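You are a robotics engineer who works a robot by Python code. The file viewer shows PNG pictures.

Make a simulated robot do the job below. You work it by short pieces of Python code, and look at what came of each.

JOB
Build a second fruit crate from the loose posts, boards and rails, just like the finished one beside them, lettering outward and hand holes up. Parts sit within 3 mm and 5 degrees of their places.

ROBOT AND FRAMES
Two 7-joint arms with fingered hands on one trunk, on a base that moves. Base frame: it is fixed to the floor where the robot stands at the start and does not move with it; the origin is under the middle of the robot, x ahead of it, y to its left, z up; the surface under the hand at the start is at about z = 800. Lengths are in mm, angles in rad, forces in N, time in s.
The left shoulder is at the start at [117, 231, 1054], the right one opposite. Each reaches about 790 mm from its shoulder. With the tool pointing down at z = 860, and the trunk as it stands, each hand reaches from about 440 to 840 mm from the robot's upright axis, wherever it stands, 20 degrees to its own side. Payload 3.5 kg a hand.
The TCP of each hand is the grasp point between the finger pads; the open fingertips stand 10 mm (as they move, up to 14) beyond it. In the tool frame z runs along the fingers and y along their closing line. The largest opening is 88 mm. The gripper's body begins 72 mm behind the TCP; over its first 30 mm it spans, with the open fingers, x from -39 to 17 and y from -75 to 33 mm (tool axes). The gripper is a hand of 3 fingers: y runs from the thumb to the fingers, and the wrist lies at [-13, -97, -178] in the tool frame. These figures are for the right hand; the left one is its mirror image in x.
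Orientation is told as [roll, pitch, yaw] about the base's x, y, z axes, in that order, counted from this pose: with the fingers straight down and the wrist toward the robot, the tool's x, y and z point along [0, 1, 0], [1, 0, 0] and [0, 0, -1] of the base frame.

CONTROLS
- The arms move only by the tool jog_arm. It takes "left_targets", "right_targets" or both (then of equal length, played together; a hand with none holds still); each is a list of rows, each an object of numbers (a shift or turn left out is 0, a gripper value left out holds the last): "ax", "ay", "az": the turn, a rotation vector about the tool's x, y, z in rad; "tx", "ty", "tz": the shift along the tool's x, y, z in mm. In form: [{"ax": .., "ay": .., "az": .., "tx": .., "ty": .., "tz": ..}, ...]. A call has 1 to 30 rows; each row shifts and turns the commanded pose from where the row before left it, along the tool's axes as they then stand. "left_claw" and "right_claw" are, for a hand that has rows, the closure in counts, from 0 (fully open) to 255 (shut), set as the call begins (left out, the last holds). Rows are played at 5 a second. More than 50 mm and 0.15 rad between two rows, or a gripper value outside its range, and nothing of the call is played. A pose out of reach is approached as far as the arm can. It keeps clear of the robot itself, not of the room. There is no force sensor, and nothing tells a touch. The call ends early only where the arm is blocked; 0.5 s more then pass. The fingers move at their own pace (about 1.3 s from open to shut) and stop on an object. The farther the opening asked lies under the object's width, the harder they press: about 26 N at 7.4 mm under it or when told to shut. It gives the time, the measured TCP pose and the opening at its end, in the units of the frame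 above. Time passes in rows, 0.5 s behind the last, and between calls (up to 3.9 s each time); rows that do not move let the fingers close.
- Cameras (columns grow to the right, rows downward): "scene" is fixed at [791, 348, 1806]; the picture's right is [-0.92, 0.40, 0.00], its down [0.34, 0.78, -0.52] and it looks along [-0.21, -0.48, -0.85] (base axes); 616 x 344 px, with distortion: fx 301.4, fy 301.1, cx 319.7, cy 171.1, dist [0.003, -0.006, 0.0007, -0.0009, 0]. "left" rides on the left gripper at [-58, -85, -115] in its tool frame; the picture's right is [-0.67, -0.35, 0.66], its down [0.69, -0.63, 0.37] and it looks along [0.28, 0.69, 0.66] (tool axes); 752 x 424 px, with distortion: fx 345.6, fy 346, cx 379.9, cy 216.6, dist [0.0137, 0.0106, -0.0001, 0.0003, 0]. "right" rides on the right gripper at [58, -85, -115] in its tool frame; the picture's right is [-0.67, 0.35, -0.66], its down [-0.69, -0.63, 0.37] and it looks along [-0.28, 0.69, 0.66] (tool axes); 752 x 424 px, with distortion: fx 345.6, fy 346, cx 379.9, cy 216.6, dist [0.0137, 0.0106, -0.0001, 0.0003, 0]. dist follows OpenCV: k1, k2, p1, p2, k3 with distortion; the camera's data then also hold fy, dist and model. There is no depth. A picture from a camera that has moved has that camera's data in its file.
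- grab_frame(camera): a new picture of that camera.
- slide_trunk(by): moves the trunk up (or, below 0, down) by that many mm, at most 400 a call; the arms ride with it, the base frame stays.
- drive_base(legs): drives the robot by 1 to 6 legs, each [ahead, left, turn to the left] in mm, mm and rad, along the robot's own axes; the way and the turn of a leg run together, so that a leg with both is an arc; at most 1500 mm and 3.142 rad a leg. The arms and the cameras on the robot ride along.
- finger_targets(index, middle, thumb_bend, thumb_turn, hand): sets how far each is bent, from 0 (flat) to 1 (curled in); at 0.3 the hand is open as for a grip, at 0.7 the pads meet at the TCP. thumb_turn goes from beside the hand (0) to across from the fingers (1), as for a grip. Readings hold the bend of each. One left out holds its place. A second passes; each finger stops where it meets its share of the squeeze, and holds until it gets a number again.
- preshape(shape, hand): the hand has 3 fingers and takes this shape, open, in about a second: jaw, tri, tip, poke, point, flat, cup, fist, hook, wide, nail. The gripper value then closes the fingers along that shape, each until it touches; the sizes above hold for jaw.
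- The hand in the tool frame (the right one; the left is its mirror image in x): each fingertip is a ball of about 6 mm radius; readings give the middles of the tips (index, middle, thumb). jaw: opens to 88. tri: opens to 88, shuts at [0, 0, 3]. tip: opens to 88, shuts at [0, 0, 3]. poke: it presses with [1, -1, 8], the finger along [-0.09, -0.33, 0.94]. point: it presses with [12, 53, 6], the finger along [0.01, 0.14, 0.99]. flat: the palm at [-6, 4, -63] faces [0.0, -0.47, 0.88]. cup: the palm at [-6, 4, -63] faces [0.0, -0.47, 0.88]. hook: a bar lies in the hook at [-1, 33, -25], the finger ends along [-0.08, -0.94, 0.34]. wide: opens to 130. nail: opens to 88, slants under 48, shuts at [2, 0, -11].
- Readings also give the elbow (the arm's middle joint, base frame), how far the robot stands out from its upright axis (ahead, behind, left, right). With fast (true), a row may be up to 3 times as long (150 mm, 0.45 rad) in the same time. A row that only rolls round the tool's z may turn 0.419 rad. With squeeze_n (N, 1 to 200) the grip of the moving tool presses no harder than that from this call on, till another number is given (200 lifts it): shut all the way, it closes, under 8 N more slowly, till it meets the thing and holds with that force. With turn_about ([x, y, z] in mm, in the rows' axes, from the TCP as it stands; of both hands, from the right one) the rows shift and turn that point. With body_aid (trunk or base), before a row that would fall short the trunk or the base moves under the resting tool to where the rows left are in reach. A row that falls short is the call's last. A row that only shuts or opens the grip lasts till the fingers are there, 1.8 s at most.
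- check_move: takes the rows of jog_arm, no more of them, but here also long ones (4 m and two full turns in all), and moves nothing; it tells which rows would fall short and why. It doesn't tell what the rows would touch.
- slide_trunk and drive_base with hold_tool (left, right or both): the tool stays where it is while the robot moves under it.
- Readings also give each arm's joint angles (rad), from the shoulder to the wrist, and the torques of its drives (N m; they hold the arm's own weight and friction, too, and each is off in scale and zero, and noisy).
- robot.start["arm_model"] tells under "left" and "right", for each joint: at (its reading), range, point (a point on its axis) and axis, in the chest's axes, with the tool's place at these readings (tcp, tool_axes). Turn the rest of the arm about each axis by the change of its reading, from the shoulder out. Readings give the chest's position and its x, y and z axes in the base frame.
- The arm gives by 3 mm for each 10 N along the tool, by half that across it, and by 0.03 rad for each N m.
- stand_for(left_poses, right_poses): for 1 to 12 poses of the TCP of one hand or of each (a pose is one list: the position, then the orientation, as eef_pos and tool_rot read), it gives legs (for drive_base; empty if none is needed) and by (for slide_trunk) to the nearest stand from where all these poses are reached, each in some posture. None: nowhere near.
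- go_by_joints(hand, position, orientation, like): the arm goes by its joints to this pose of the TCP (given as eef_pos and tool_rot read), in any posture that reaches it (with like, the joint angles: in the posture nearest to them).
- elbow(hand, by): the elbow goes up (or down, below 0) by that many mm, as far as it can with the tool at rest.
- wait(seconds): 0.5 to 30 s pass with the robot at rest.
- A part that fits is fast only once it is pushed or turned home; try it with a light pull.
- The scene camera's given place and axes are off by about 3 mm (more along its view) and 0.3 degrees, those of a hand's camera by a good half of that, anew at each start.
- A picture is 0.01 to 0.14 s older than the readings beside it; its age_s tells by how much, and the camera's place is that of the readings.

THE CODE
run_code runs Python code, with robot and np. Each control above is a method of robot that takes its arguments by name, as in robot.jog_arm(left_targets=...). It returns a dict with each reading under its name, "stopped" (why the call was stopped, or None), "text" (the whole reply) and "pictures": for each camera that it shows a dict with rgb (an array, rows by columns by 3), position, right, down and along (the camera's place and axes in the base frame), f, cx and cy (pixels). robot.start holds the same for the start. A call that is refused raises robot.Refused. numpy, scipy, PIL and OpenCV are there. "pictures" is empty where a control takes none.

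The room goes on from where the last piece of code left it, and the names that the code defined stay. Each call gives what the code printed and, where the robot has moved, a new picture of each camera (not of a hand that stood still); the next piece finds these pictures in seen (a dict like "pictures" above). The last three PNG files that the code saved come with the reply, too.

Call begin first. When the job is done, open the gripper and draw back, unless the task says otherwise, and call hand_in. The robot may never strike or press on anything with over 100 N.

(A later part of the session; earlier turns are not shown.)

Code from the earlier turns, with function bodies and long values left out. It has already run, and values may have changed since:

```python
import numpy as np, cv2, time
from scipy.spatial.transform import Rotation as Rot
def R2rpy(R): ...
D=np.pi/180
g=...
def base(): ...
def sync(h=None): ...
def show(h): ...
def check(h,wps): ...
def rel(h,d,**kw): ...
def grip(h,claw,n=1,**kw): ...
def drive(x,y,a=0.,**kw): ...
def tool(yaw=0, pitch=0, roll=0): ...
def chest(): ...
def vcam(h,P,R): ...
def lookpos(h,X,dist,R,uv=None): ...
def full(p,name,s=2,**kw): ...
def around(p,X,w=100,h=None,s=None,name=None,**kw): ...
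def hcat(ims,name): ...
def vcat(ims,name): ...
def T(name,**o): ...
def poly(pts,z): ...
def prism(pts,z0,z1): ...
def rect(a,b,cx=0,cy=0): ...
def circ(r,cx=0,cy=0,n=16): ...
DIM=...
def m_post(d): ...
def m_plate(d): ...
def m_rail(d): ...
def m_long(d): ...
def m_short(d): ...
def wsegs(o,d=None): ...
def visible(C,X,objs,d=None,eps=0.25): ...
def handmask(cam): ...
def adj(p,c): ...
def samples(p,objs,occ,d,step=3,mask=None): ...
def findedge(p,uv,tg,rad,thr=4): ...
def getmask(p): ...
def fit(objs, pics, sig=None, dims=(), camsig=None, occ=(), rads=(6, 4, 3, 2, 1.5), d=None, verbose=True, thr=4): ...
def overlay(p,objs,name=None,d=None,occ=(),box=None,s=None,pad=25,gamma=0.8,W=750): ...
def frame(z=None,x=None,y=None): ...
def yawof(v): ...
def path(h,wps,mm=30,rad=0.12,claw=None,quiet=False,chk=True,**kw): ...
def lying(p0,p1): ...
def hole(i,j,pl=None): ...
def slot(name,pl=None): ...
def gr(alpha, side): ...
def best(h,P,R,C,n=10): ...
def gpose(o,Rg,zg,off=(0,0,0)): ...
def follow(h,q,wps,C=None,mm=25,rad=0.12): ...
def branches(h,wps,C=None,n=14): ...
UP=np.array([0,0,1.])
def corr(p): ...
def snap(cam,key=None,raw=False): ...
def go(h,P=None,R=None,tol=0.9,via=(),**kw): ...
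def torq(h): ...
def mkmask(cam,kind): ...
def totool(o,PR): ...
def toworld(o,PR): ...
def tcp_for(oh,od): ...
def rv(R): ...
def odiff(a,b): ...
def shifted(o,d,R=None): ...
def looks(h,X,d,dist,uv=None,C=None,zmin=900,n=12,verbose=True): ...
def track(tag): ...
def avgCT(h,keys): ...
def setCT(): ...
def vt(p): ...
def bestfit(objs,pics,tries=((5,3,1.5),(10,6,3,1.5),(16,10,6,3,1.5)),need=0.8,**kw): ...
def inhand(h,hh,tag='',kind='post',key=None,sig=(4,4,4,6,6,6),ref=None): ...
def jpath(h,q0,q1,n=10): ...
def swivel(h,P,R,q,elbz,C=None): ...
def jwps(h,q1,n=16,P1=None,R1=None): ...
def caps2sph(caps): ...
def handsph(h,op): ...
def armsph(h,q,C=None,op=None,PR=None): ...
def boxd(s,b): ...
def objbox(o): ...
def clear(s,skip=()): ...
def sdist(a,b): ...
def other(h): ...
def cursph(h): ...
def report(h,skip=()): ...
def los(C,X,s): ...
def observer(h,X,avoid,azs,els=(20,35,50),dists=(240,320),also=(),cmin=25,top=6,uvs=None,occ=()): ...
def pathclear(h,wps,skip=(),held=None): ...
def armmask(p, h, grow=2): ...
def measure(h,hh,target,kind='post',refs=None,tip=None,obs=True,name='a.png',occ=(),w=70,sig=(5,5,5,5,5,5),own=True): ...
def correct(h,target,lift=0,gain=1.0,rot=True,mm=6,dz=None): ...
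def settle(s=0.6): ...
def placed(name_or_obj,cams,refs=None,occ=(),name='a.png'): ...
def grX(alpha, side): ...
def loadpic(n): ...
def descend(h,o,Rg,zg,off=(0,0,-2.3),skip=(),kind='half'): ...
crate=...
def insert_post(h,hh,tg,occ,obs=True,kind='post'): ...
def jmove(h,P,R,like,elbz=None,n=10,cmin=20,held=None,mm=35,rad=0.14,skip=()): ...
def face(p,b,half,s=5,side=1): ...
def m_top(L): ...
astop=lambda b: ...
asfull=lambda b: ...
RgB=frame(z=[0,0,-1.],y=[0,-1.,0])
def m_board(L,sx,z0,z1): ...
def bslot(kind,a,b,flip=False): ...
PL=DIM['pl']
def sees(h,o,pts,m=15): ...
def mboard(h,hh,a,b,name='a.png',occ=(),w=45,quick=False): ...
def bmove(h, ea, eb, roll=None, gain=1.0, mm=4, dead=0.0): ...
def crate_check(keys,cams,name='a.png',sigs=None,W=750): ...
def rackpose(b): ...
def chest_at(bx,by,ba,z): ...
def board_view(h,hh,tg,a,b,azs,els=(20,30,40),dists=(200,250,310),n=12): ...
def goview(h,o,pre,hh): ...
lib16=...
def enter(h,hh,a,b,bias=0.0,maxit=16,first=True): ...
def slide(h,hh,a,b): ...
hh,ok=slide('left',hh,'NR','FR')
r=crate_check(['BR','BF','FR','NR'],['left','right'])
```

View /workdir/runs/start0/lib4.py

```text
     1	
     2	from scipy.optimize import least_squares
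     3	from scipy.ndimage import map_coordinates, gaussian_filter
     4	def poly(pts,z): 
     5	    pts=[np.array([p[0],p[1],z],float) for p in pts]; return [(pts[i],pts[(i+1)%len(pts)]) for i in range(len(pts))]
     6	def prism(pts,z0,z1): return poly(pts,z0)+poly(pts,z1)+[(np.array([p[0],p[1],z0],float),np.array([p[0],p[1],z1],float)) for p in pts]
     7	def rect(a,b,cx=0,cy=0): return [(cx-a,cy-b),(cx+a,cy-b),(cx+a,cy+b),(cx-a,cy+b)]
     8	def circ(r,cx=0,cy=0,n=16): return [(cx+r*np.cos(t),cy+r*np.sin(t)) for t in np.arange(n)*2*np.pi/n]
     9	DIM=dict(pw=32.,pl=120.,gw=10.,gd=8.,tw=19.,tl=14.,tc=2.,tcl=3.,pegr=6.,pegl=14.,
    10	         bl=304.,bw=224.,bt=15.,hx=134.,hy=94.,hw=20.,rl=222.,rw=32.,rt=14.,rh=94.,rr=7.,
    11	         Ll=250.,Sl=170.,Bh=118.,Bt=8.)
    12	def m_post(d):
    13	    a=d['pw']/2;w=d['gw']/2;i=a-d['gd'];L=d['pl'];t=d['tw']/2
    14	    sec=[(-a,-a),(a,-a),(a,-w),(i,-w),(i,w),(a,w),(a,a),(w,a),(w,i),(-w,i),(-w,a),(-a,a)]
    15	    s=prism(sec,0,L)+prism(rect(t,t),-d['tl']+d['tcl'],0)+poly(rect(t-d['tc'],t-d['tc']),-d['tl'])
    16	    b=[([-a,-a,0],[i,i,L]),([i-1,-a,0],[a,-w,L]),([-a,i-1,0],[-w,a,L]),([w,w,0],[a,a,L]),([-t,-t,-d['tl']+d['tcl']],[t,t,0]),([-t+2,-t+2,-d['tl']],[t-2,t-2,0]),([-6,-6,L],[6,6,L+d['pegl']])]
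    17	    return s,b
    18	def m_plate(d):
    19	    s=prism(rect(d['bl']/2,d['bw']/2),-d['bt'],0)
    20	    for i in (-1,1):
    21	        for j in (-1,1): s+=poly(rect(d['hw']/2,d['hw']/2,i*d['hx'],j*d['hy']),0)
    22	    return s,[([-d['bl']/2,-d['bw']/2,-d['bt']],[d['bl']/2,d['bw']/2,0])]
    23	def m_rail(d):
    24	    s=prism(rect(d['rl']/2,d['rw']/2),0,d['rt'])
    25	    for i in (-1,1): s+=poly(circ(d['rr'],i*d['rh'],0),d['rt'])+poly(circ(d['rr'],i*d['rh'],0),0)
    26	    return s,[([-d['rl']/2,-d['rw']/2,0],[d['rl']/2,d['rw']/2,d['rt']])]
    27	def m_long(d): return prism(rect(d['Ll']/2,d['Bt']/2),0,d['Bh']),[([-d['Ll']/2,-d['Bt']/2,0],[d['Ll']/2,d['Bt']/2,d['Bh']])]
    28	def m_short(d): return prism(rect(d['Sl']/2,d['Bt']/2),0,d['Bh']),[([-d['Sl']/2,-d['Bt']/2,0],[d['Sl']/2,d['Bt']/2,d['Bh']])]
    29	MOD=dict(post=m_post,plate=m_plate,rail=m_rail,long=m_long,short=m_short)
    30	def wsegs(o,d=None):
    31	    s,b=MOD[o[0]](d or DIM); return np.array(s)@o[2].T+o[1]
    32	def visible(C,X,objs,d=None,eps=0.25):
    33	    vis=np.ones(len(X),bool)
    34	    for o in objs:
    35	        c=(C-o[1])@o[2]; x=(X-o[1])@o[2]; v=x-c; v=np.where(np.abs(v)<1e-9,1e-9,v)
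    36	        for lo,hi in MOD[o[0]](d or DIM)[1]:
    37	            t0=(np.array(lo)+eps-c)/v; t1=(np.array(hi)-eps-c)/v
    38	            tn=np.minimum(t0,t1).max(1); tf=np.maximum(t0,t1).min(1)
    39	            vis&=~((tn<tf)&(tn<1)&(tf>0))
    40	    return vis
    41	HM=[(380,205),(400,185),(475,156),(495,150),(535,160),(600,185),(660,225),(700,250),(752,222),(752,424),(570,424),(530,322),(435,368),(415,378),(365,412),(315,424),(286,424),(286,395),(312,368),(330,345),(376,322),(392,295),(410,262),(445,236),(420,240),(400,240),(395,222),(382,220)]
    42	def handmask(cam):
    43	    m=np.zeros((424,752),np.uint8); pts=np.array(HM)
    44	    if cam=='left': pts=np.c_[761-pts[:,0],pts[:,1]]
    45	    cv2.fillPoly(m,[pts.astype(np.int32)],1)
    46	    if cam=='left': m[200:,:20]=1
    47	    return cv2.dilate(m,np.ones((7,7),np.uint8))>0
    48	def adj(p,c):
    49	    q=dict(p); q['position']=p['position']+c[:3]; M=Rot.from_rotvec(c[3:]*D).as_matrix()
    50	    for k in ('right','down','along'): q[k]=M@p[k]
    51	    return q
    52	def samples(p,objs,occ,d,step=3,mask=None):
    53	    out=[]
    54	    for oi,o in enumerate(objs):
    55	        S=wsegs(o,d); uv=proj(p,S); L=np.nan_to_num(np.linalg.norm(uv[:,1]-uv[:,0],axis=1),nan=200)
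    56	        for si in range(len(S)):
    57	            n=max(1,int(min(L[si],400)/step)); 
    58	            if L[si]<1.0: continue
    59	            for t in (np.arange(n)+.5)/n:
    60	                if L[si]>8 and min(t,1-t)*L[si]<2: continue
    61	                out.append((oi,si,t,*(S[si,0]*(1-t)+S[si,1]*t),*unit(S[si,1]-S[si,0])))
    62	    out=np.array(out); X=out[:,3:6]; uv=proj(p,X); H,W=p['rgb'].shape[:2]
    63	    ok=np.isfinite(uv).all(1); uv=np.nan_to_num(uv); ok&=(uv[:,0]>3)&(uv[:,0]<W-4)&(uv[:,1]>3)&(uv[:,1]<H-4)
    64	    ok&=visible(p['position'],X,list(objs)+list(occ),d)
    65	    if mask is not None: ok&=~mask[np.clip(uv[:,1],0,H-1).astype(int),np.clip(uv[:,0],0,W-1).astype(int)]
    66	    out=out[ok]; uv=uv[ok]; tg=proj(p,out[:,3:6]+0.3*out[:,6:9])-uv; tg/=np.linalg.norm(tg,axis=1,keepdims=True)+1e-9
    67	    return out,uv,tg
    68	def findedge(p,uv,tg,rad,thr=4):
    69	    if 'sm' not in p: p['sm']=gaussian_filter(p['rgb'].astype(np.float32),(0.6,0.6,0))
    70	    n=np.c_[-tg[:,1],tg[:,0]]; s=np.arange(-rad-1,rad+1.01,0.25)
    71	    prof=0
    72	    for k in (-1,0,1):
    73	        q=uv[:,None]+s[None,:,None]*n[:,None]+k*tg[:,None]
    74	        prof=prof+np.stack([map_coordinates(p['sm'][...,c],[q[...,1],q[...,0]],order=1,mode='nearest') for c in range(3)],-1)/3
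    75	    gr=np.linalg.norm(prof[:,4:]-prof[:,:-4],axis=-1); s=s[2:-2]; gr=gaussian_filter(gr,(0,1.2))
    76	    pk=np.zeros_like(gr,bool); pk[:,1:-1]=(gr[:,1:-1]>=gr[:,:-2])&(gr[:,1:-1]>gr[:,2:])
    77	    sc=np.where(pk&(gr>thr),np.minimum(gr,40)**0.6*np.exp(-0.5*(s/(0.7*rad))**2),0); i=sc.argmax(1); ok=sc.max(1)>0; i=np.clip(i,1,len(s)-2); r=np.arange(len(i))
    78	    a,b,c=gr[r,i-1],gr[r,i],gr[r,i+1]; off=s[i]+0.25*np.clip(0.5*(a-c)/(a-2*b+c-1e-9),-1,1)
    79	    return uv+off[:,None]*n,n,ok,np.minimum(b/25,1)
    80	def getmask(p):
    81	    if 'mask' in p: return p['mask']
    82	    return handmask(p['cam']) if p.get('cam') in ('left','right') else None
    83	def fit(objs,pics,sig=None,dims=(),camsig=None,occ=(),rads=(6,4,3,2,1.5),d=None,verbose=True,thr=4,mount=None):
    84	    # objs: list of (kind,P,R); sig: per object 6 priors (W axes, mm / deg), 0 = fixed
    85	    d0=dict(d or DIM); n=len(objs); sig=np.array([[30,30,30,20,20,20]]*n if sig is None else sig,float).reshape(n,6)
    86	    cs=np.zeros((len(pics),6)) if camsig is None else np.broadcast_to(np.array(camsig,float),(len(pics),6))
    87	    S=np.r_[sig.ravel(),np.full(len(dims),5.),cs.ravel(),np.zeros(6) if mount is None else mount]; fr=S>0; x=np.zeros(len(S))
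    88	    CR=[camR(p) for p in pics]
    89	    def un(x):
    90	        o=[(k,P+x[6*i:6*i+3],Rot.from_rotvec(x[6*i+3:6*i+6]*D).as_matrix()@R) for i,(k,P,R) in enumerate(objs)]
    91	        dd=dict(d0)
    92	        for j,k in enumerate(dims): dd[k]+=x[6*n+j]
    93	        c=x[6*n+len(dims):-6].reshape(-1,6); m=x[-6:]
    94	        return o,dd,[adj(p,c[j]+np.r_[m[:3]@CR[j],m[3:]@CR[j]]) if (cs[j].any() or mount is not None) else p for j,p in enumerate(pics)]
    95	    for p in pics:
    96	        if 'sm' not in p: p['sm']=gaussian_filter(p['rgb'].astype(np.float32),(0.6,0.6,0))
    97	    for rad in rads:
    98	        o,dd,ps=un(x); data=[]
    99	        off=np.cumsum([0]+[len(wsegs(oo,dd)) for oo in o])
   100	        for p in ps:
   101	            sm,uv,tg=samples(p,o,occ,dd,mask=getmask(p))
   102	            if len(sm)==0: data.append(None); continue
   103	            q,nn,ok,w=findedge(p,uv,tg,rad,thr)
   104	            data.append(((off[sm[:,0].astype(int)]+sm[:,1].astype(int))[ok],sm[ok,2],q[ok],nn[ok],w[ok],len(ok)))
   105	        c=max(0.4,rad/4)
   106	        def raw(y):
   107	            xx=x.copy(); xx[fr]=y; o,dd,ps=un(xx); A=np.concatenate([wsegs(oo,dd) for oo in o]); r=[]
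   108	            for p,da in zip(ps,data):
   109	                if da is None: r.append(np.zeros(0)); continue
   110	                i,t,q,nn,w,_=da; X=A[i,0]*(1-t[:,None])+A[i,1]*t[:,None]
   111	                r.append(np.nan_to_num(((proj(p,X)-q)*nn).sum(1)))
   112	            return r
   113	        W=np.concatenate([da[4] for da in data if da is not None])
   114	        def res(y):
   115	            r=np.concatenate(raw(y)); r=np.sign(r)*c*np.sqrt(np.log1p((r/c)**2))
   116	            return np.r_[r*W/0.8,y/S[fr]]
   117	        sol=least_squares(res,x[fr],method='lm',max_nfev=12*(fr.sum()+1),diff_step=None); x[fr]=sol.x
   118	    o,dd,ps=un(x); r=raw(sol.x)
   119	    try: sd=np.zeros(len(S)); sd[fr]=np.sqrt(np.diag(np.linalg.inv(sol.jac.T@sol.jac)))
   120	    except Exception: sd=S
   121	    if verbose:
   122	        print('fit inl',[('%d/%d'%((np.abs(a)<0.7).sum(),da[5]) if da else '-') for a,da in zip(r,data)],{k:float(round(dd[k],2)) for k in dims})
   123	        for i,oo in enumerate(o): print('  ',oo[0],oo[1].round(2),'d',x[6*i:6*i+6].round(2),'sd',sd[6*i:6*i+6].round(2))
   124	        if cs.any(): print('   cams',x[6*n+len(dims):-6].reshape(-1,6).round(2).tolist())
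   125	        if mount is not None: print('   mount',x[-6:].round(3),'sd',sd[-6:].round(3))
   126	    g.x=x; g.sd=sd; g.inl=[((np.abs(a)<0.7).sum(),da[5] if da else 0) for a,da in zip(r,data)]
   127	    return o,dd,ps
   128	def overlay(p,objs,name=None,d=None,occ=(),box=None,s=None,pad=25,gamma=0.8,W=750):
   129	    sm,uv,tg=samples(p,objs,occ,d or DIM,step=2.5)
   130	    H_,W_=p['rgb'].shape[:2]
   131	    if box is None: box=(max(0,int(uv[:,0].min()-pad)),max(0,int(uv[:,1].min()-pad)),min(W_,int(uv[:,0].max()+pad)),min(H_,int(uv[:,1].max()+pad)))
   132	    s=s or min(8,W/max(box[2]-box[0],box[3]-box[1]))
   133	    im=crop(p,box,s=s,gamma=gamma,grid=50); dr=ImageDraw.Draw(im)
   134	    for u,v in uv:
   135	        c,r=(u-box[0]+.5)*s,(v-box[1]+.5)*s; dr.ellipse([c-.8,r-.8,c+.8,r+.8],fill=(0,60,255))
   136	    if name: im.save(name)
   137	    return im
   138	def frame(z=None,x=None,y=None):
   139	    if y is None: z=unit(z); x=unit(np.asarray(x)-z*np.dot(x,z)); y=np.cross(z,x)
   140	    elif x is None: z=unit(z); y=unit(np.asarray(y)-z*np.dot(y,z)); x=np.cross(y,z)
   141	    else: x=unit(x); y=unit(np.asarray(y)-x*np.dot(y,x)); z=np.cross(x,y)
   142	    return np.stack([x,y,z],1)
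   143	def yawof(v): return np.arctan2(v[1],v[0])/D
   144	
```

```python
import time
import inspect
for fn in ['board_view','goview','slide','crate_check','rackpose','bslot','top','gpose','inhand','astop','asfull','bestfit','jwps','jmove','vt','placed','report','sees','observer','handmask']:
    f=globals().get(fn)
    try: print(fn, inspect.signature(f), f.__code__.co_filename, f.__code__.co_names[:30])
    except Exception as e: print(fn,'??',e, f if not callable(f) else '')
print(DIM); print(PL)
for k,v in g.objs.items(): print(k,v[0],v[1].round(1),rv(v[2]).round(1))
print(RgB.round(2)); print(g.boxes)
```

```text
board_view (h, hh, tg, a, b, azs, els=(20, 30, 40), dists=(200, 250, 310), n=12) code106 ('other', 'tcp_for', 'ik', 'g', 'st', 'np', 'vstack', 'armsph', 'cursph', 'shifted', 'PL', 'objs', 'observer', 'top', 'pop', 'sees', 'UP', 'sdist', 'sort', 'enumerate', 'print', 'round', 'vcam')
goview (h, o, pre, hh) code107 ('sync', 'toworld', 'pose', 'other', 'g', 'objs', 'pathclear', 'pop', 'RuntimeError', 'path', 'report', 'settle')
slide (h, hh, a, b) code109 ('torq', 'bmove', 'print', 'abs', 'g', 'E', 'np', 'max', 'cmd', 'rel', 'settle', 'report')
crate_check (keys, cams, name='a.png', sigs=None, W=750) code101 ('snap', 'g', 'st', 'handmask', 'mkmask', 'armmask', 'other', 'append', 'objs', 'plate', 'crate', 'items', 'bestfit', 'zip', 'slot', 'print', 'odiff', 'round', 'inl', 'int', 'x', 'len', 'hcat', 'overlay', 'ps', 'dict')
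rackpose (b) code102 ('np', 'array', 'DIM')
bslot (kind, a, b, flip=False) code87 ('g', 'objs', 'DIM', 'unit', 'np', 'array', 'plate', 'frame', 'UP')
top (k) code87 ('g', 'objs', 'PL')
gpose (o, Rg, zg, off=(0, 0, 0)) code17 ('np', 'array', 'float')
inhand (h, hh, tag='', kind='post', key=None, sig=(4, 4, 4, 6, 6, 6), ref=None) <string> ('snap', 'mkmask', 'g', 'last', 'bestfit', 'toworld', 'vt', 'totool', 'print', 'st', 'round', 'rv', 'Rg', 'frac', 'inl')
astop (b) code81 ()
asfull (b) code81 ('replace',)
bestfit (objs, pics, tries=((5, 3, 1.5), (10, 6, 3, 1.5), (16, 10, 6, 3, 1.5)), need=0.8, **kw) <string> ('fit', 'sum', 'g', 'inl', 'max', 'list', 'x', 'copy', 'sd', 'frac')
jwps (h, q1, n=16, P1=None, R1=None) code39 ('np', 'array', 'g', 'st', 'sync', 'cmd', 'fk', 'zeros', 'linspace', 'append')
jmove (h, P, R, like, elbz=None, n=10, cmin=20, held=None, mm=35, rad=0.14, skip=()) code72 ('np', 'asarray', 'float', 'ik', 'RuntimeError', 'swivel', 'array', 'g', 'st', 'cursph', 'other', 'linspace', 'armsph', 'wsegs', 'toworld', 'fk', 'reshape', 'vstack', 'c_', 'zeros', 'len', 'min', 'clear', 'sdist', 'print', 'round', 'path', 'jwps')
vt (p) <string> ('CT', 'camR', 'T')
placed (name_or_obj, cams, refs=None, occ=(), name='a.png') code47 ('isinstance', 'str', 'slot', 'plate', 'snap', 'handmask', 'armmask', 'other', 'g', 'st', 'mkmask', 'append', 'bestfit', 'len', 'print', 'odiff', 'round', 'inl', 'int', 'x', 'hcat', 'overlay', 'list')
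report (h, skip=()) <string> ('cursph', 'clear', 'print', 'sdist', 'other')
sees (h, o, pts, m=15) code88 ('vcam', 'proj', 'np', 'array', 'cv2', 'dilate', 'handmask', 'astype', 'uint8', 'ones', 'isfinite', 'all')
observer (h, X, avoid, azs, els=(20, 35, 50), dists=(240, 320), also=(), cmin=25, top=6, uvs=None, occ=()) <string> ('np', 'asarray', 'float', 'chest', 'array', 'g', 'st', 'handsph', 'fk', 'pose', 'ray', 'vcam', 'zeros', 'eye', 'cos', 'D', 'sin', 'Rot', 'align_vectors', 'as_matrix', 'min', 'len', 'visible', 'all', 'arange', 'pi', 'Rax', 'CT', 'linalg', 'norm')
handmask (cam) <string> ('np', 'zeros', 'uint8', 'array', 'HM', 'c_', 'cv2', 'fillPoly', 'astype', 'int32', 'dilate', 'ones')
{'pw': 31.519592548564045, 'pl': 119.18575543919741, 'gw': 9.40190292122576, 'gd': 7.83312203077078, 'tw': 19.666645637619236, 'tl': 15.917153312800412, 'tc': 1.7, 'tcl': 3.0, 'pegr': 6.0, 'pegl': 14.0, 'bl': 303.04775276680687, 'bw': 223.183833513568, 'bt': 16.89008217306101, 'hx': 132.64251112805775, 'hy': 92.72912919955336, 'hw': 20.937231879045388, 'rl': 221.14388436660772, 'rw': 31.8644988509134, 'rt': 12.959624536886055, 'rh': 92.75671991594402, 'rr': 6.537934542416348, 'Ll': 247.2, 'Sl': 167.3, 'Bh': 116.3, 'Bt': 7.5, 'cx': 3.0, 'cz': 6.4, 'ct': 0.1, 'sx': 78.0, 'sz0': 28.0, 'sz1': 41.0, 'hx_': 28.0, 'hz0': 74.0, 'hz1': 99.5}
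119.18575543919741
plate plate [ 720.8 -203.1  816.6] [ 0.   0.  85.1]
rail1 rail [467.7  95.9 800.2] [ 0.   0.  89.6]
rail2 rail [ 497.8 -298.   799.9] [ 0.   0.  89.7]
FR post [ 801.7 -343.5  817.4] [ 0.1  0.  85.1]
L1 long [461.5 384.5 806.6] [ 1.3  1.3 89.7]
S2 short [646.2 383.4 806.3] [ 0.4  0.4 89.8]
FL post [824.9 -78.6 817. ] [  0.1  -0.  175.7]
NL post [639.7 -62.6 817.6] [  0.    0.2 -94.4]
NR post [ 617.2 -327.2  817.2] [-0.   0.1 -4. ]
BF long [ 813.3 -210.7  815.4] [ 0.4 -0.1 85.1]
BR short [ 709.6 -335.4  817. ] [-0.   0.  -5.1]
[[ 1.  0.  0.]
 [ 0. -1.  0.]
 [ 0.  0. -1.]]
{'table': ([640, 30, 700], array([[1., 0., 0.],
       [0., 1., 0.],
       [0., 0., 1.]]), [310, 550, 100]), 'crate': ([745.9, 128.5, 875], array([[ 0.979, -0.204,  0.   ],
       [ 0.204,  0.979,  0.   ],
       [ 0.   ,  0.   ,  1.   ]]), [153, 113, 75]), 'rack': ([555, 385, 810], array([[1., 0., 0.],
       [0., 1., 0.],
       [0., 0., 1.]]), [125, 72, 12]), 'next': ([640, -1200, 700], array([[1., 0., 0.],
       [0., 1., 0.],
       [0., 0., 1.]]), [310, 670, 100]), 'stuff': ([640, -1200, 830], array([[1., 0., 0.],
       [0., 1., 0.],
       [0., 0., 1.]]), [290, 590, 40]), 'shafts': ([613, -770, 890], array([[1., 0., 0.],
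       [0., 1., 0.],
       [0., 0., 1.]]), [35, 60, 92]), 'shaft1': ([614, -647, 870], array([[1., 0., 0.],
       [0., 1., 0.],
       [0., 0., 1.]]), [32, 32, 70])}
at 780 s; pictures: none, as the robot has not moved
```

```python
print(type(r), r if isinstance(r,dict) and len(r)<8 else '')
p=snap('scene','sc'); full(p,'a.png',s=2)
show('left'); show('right'); print(base(), chest()[0])
sync()
print(pathclear('right',[(g.cmd['right'][0]+[-50,-30,100],None),([480,-600,1120],tool(10))]))
print(check('right',[(g.cmd['right'][0]+[-50,-30,100],None),([480,-600,1120],tool(10))]))
print(pathclear('left',[(g.cmd['left'][0]+[0,0,40],None),([580,-160,1090],tool(0))]))
print(check('left',[(g.cmd['left'][0]+[0,0,40],None),([580,-160,1090],tool(0))]))
```

```text
<class 'dict'> {'BR': ('short', array([ 709.564, -335.044,  818.461]), array([[ 0.996,  0.095,  0.001],
       [-0.095,  0.996, -0.002],
       [-0.002,  0.002,  1.   ]])), 'BF': ('long', array([ 811.932, -210.626,  817.752]), array([[ 0.088, -0.996,  0.009],
       [ 0.996,  0.088, -0.   ],
       [-0.   ,  0.009,  1.   ]])), 'FR': ('post', array([ 801.65 , -343.476,  817.417]), array([[ 0.082, -0.997,  0.   ],
       [ 0.997,  0.082, -0.003],
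       [ 0.003,  0.   ,  1.   ]])), 'NR': ('post', array([ 616.892, -327.354,  817.475]), array([[ 0.998,  0.067, -0.001],
       [-0.067,  0.998, -0.001],
       [ 0.001,  0.001,  1.   ]]))}
left P [ 708.7 -336.9 1034.4] err [ 1.1 -0.9 -0.3] [-0.07  0.13 -0.02] open 39.0 elb [ 508. -113. 1111.] q [ 1.63  0.86 -0.73  0.94  2.57 -2.08 -0.3 ]
right P [ 577.5 -406.3  958.3] err [ 3.5  1.  -1.8] [-0.13 -0.09  0.08] open 81.3 elb [ 359. -709. 1194.] q [ 2.08  0.62 -1.61  1.91  1.25 -1.28  2.24]
[  52.79  -364.627   -0.257] [  93.624 -375.83  1084.3  ]
path clear 55 (NR), other arm 83
54.610586382054876
every row is in reach
right fingertips at the last pose, as now bent (base frame): [[240.0, -750.0, 1119.0], [237.0, -763.0, 1118.0], [141.0, -730.0, 1120.0]]
path clear 96 (BR), other arm 80
79.98499791939817
every row is in reach
left fingertips at the last pose, as now bent (base frame): [[485.0, -397.0, 1085.0], [491.0, -383.0, 1086.0], [439.0, -371.0, 1087.0]]
at 784 s; pictures: scene, a.png
```

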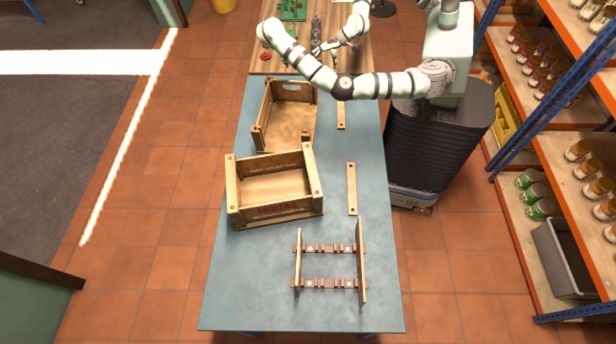

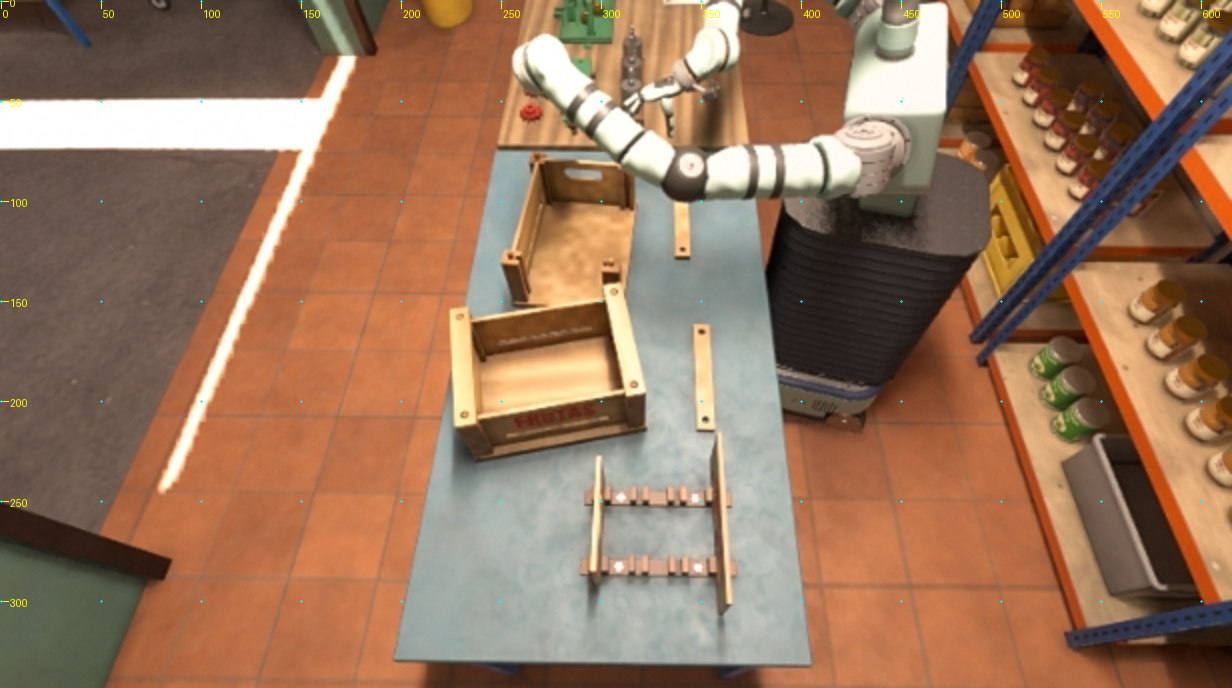

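```python
g.objs.update({k:v for k,v in r.items() if k in('BR','BF')})
sync()
path('right',[(g.cmd['right'][0]+[-50,-30,100],None),([480,-600,1120],tool(10))],mm=40,rad=0.14)
path('left',[(g.cmd['left'][0]+[0,0,40],None),([580,-160,1090],tool(0))],mm=40,rad=0.14)
report('left'); report('right')
print({k:v for k,v in g.st.items() if 'stand' in k})
```

```text
right P [ 476.9 -599.9 1122.3] err [-3.1  0.1  2.3] [ 0.26  0.16 -0.11] open 81.3 elb [ 200. -849. 1259.] q [ 2.26  1.33 -1.42  2.06  2.12 -1.43  1.28]
left P [ 579.5 -161.3 1089.6] err [-0.5 -1.3 -0.4] [ 0.17 -0.34 -0.08] open 39.0 elb [ 339.   93. 1186.] q [ 1.58  1.82 -0.8   2.19  2.11 -1.83  1.66]
left clear 149 (NL), other arm 310
right clear 176 (shafts), other arm 310
{'stands out': [535.0, 256.0, 587.0, 493.0]}
at 791 s; pictures: scene, right, left
```

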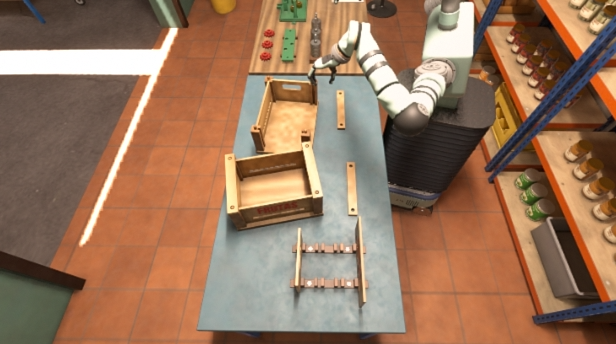

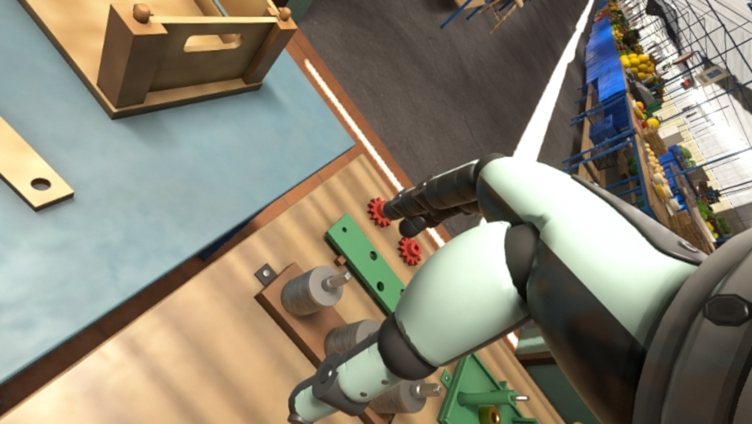

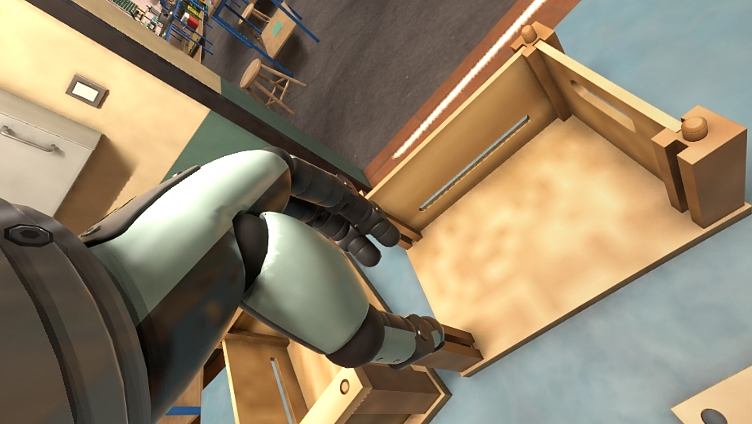

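```python
b=base(); drive(25,b[1],b[2]); b=base(); drive(b[0],b[1],0.); 
report('left'); report('right'); show('left'); show('right')
drive(40,150,0.)
report('left'); report('right'); show('left'); show('right'); print(chest()[0])
```

```text
base [  27.394 -363.937   -0.258]
base [  27.92  -367.317    0.004]
left clear 172 (crate), other arm 310
right clear 208 (NR), other arm 310
left P [ 478.7  -32.9 1089.2] err [0. 0. 0.] [0. 0. 0.] open 39.0 elb [ 185.  149. 1185.] q [ 1.58  1.82 -0.8   2.19  2.11 -1.84  1.67]
right P [ 496.8 -483.3 1122.8] err [0. 0. 0.] [0. 0. 0.] open 81.3 elb [ 293. -796. 1254.] q [ 2.28  1.33 -1.41  2.05  2.15 -1.46  1.28]
base [ 39.752 147.707   0.006]
left clear 155 (L1), other arm 310
right clear 168 (crate), other arm 310
left P [ 491.3  485.5 1089.3] err [0. 0. 0.] [0. 0. 0.] open 39.0 elb [ 195.  662. 1188.] q [ 1.58  1.82 -0.8   2.19  2.11 -1.84  1.67]
right P [ 510.1   35.  1121.4] err [0. 0. 0.] [0. 0. 0.] open 81.3 elb [ 309. -282. 1255.] q [ 2.28  1.33 -1.41  2.05  2.15 -1.46  1.28]
[  79.865  148.89  1080.9  ]
at 800 s; pictures: scene, right, left
```

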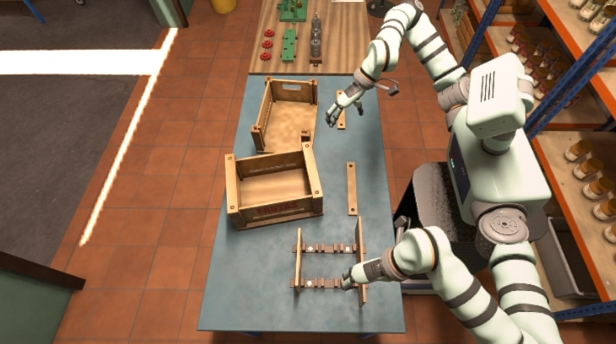

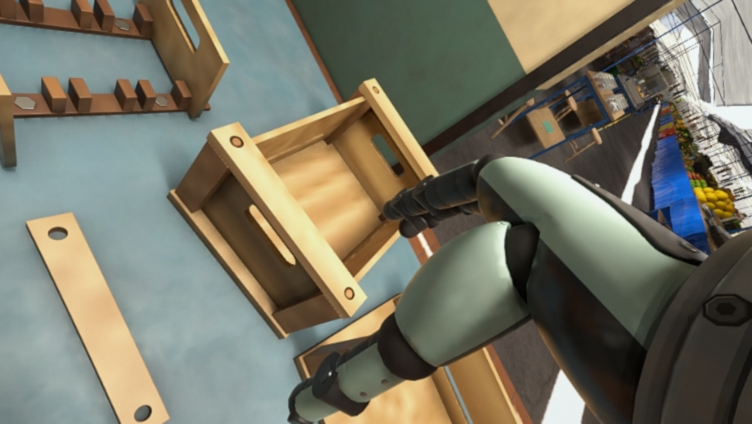

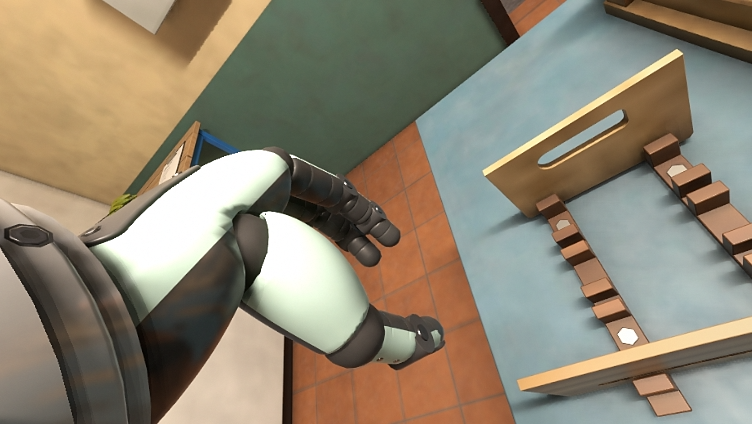

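```python
Rg=RgB
S2=g.objs['S2']
p=snap('left'); p['mask']=mkmask('left','mid')
o,_,_=bestfit([S2],[p],sig=[[4,4,1.5,1,1,2]]); print(o[0][1].round(1),rv(o[0][2]).round(1),g.frac,g.inl)
Bt=rackpose(o[0]); print(Bt[0],Bt[1],rv(Bt[2]))
Pp,Rp=gpose(Bt,Rg,107.5,(0,0,0)); print(Pp,R2rpy(Rp)/D)
pathclear('left',[(Pp+120*UP,Rp),(Pp+55*UP,Rp)],skip=['S2'])
go('left',Pp+55*UP,Rp,via=[(Pp+120*UP,Rp)],mm=30)
p=snap('left'); p['mask']=mkmask('left','mid')
o,_,_=bestfit([Bt],[p],sig=[[4,4,1.5,.5,.5,2]]); print(o[0][1].round(1),rv(o[0][2]).round(1),g.frac,g.inl)
overlay(p,o,'a.png'); Bt=o[0]
```

```text
[643.1 385.8 808. ] [ 2.9  1.4 90.5] 0.8616600790513834 [(np.int64(218), 253)]
shorttop [643.058 385.804 808.7  ] [ 2.866  1.4   90.462]
[648.153 384.077 916.065] [0.944 2.708 0.505]
path clear 138 (rack), other arm 227
left P [648.2 384.  972.1] err [ 0. -0.  1.] [0.03 0.04 0.04] open 39.0 elb [ 360.  590. 1096.] q [ 1.46  1.16 -0.91  1.73  1.66 -1.69  1.39]
[645.1 385.  807.8] [ 2.  1. 90.] 0.9272727272727272 [(np.int64(153), 165)]
at 807 s; pictures: scene, left, a.png
```

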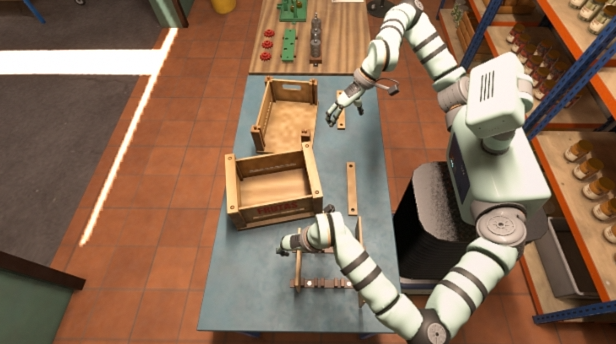

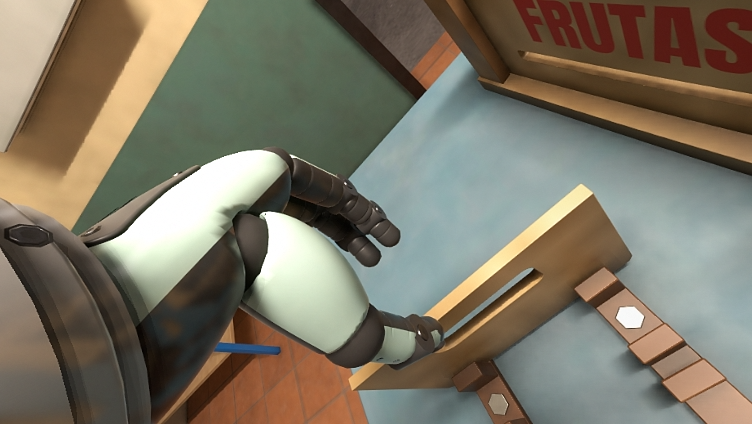

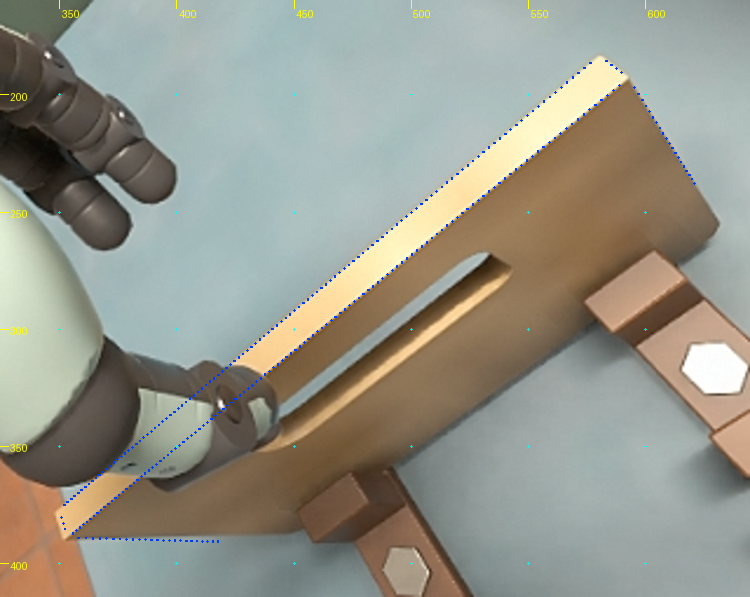

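```python
q=snap('right'); 
for init in (Bt,shifted(S2,[0,0,0])):
    o,_,_=bestfit([asfull(init)],[p],sig=[[4,4,1.5,3,3,2]],tries=((8,5,3,1.5),)); print(o[0][1].round(1),rv(o[0][2]).round(1),g.frac,g.inl,'top',(o[0][1]+o[0][2][:,2]*DIM['Bh']).round(1))
o,_,ps=bestfit([S2],[p,q],sig=[[4,4,1.5,3,3,2]],camsig=[1,1,1,.15,.15,.15],tries=((8,5,3,1.5),)); print(o[0][1].round(1),rv(o[0][2]).round(1),g.frac,g.inl,'top',(o[0][1]+o[0][2][:,2]*DIM['Bh']).round(1))
hcat([overlay(ps[0],o),overlay(ps[1],o,W=600)],'a.png')
```

```text
[646.2 384.6 807.8] [ 1.3  0.7 89.9] 0.8047808764940239 [(np.int64(202), 251)] top [648.9 383.8 924.1]
[646.4 384.5 807.1] [ 1.4  0.8 89.9] 0.796 [(np.int64(199), 250)] top [649.3 383.7 923.3]
[646.1 383.1 806.4] [ 1.4  0.9 89.9] 0.6904761904761905 [(np.int64(201), 251), (np.int64(60), 127)] top [649.2 382.4 922.7]
at 809 s; pictures: a.png
```

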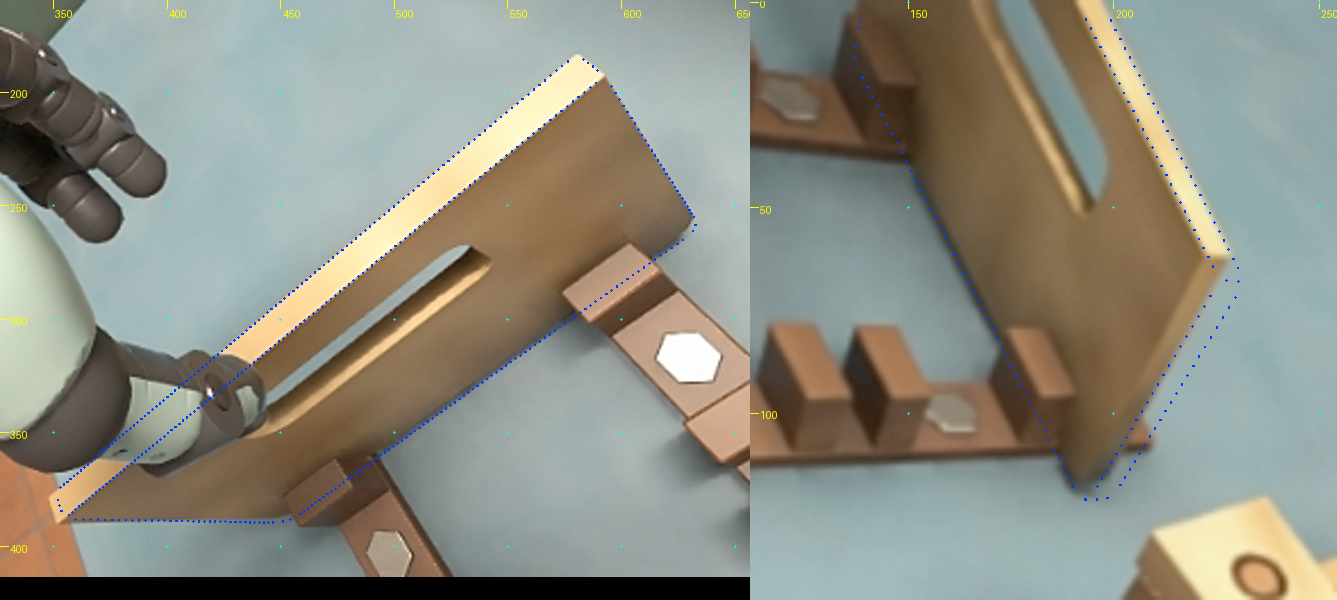

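```python
o,_,_=bestfit([asfull(Bt)],[p],sig=[[4,4,1.5,3,3,2]],tries=((8,5,3,1.5),))
Bt=rackpose(o[0]); print(Bt[1].round(1),rv(Bt[2]).round(1))
hh=descend('left',Bt,Rg,107.5,off=(0,0,0),skip=['S2'],kind='mid')
print(hh[1].round(1),rv(hh[2]@Rg).round(2)); show('left')
```

```text
[646.2 384.6 808.7] [ 1.3  0.7 89.9]
to go [ -0.1  -1.8 -25.9] frac 0.97
to go [1.1 0.2 0.4] frac 0.93
tcp in part frame [ -0.3   1.  107. ]
left clear 83 (rack), other arm 249
[  0.3   1.  107. ] [ 0.01 -0.02 -0.28]
left P [647.1 383.1 915.4] err [-0.9 -0.1  0.5] [-0.07 -0.18 -0.22] open 39.0 elb [ 348.  601. 1066.] q [ 1.32  1.16 -0.91  1.79  1.47 -1.54  1.38]
at 815 s; pictures: scene, left
```

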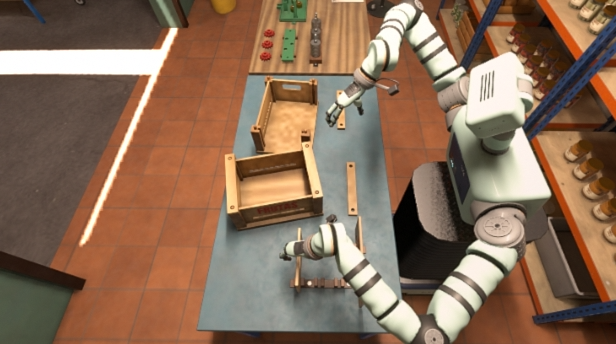

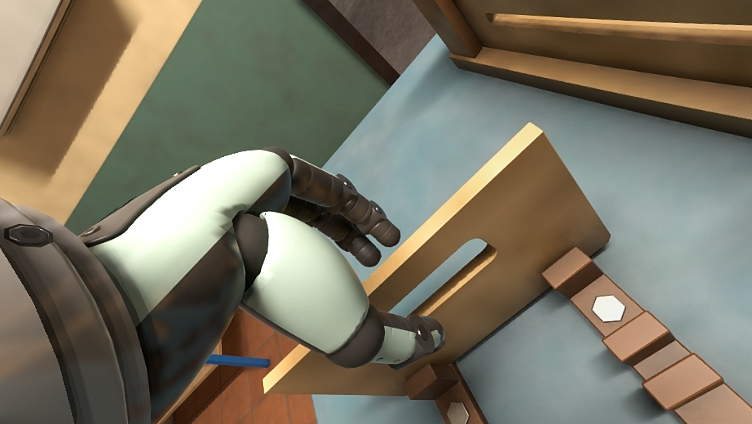

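```python
grip('left',255,squeeze_n=10); settle(0.5)
sync('left'); rel('left',[0,0,8],mm=4,quiet=True); settle(0.5)
hh=inhand('left',asfull(hh),kind='pinch')
rel('left',[0,0,27],mm=8,quiet=True); settle(1.0)
hh=inhand('left',asfull(hh),kind='pinch'); settle(2.0)
hh=inhand('left',asfull(hh),kind='pinch')
overlay(g.last,[toworld(hh,vt(g.last))],'a.png'); show('left')
```

```text
left open 2.7 tips [[-4.7, 4.1, 4.4], [8.9, 5.1, 3.4], [-0.2, -10.7, 1.9]] bend [0.68, 0.7, 0.65, 1.0]
 t 821.1 open 0.7 held [  0.1   4.3 105.2] [-2.5   1.35 -2.65] inl 0.35 of 345
POOR FIT
 t 825.3 open 2.2 held [ -2.5  -0.4 106.3] [ 0.72 -0.72  0.73] inl 0.33 of 338
POOR FIT
 t 829.3 open 0.9 held [ -1.9  -4.  106.4] [ 2.78 -0.5   1.86] inl 0.38 of 341
POOR FIT
left P [647.5 382.7 951. ] err [ 0.3 -0.4  0.6] [0.   0.11 0.  ] open 0.9 elb [ 351.  596. 1082.] q [ 1.39  1.17 -0.89  1.78  1.57 -1.61  1.38]
at 829 s; pictures: scene, left, a.png
```

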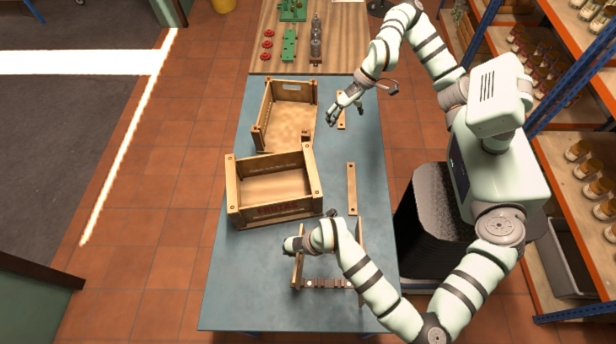

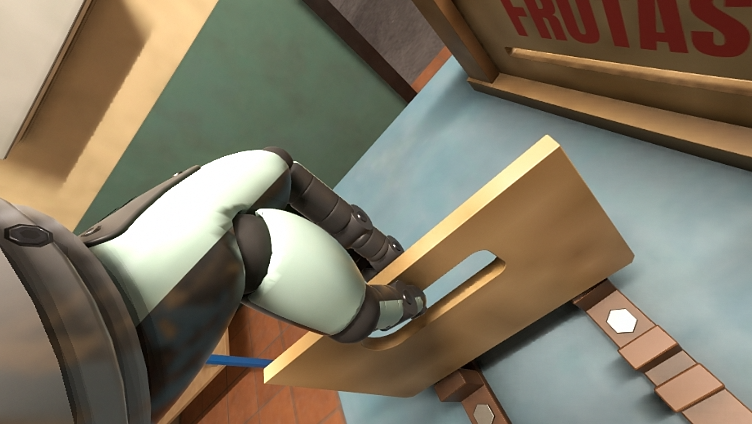

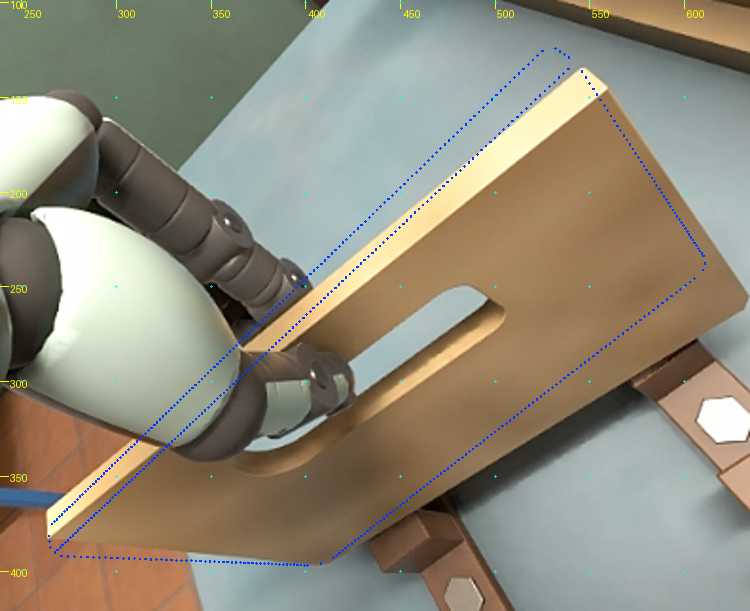

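```python
def refit(h,hh,kind='pinch',n=14,seed=0,sig=(6,6,6,8,8,8),p=None):
    if p is None: p=snap(h); p['mask']=mkmask(h,kind)
    g.last=p; rng=np.random.default_rng(seed); best=None; P,R=vt(p)
    for k in range(n):
        o=toworld(hh,(P,R))
        if k:
            dR=Rot.from_rotvec(rng.normal(0,4,3)*D).as_matrix(); o=(o[0],P+dR@(o[1]-P)+rng.normal(0,1.5,3),dR@o[2])
        r,_,_=bestfit([o],[p],sig=[sig],tries=((20,12,7,4,2,1.5),))
        if best is None or g.frac>best[0]: best=(g.frac,r[0])
        if g.frac>0.85: break
    h2=totool(best[1],(P,R)); print('frac %.2f'%best[0],'held',h2[1].round(1),rv(h2[2]@Rg).round(2),'tcp in part',(-h2[2].T@h2[1]).round(1),'open',g.st[h+'_opening']); g.frac=best[0]
    return h2
h2=refit('left',asfull(hh))
overlay(g.last,[toworld(h2,vt(g.last))],'a.png')
```

```text
frac 0.99 held [ -0.   -7.3 106.4] [ 2.73 -0.49  4.91] tcp in part [ -0.5  -2.2 106.6] open 0.9
at 831 s; pictures: a.png
```

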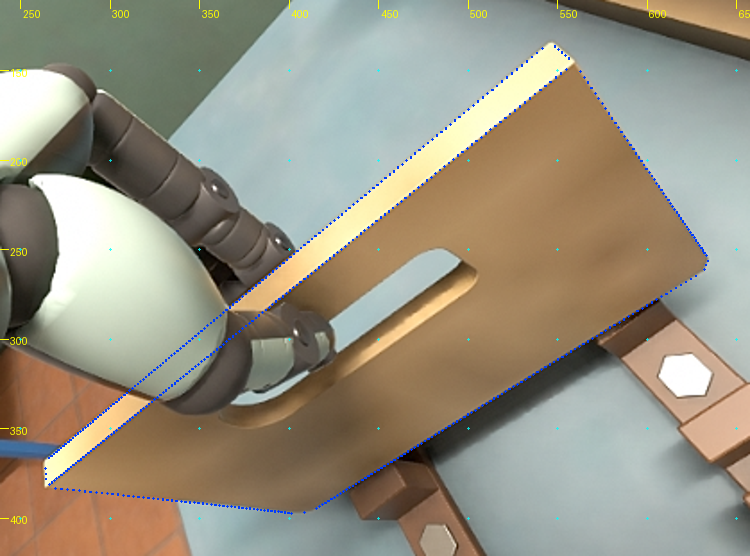

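```python
hh=h2; g.objs.pop('S2')
settle(2); hh=inhand('left',hh,kind='pinch')
rel('left',[0,0,140],mm=15); hh=inhand('left',hh,kind='pinch')
tg=bslot('short','NL','FL'); print(tg[1].round(1),rv(tg[2]).round(1))
Ps,Rs=tcp_for(hh,tg); Ph,Rh=tcp_for(hh,shifted(tg,[0,0,PL+30])); print(Ps.round(1),Ph.round(1),(R2rpy(Rs)/D).round(1))
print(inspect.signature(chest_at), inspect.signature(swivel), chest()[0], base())
```

```text
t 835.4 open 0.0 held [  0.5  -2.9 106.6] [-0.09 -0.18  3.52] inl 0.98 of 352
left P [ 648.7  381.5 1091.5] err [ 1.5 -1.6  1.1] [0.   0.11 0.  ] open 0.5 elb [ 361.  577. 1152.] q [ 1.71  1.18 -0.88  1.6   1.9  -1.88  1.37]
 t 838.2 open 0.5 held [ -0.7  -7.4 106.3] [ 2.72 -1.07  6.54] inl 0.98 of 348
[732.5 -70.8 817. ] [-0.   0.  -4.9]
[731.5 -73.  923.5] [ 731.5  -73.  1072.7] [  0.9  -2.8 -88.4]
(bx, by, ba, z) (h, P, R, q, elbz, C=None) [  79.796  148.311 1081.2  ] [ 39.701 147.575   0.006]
at 838 s; pictures: scene, left
```

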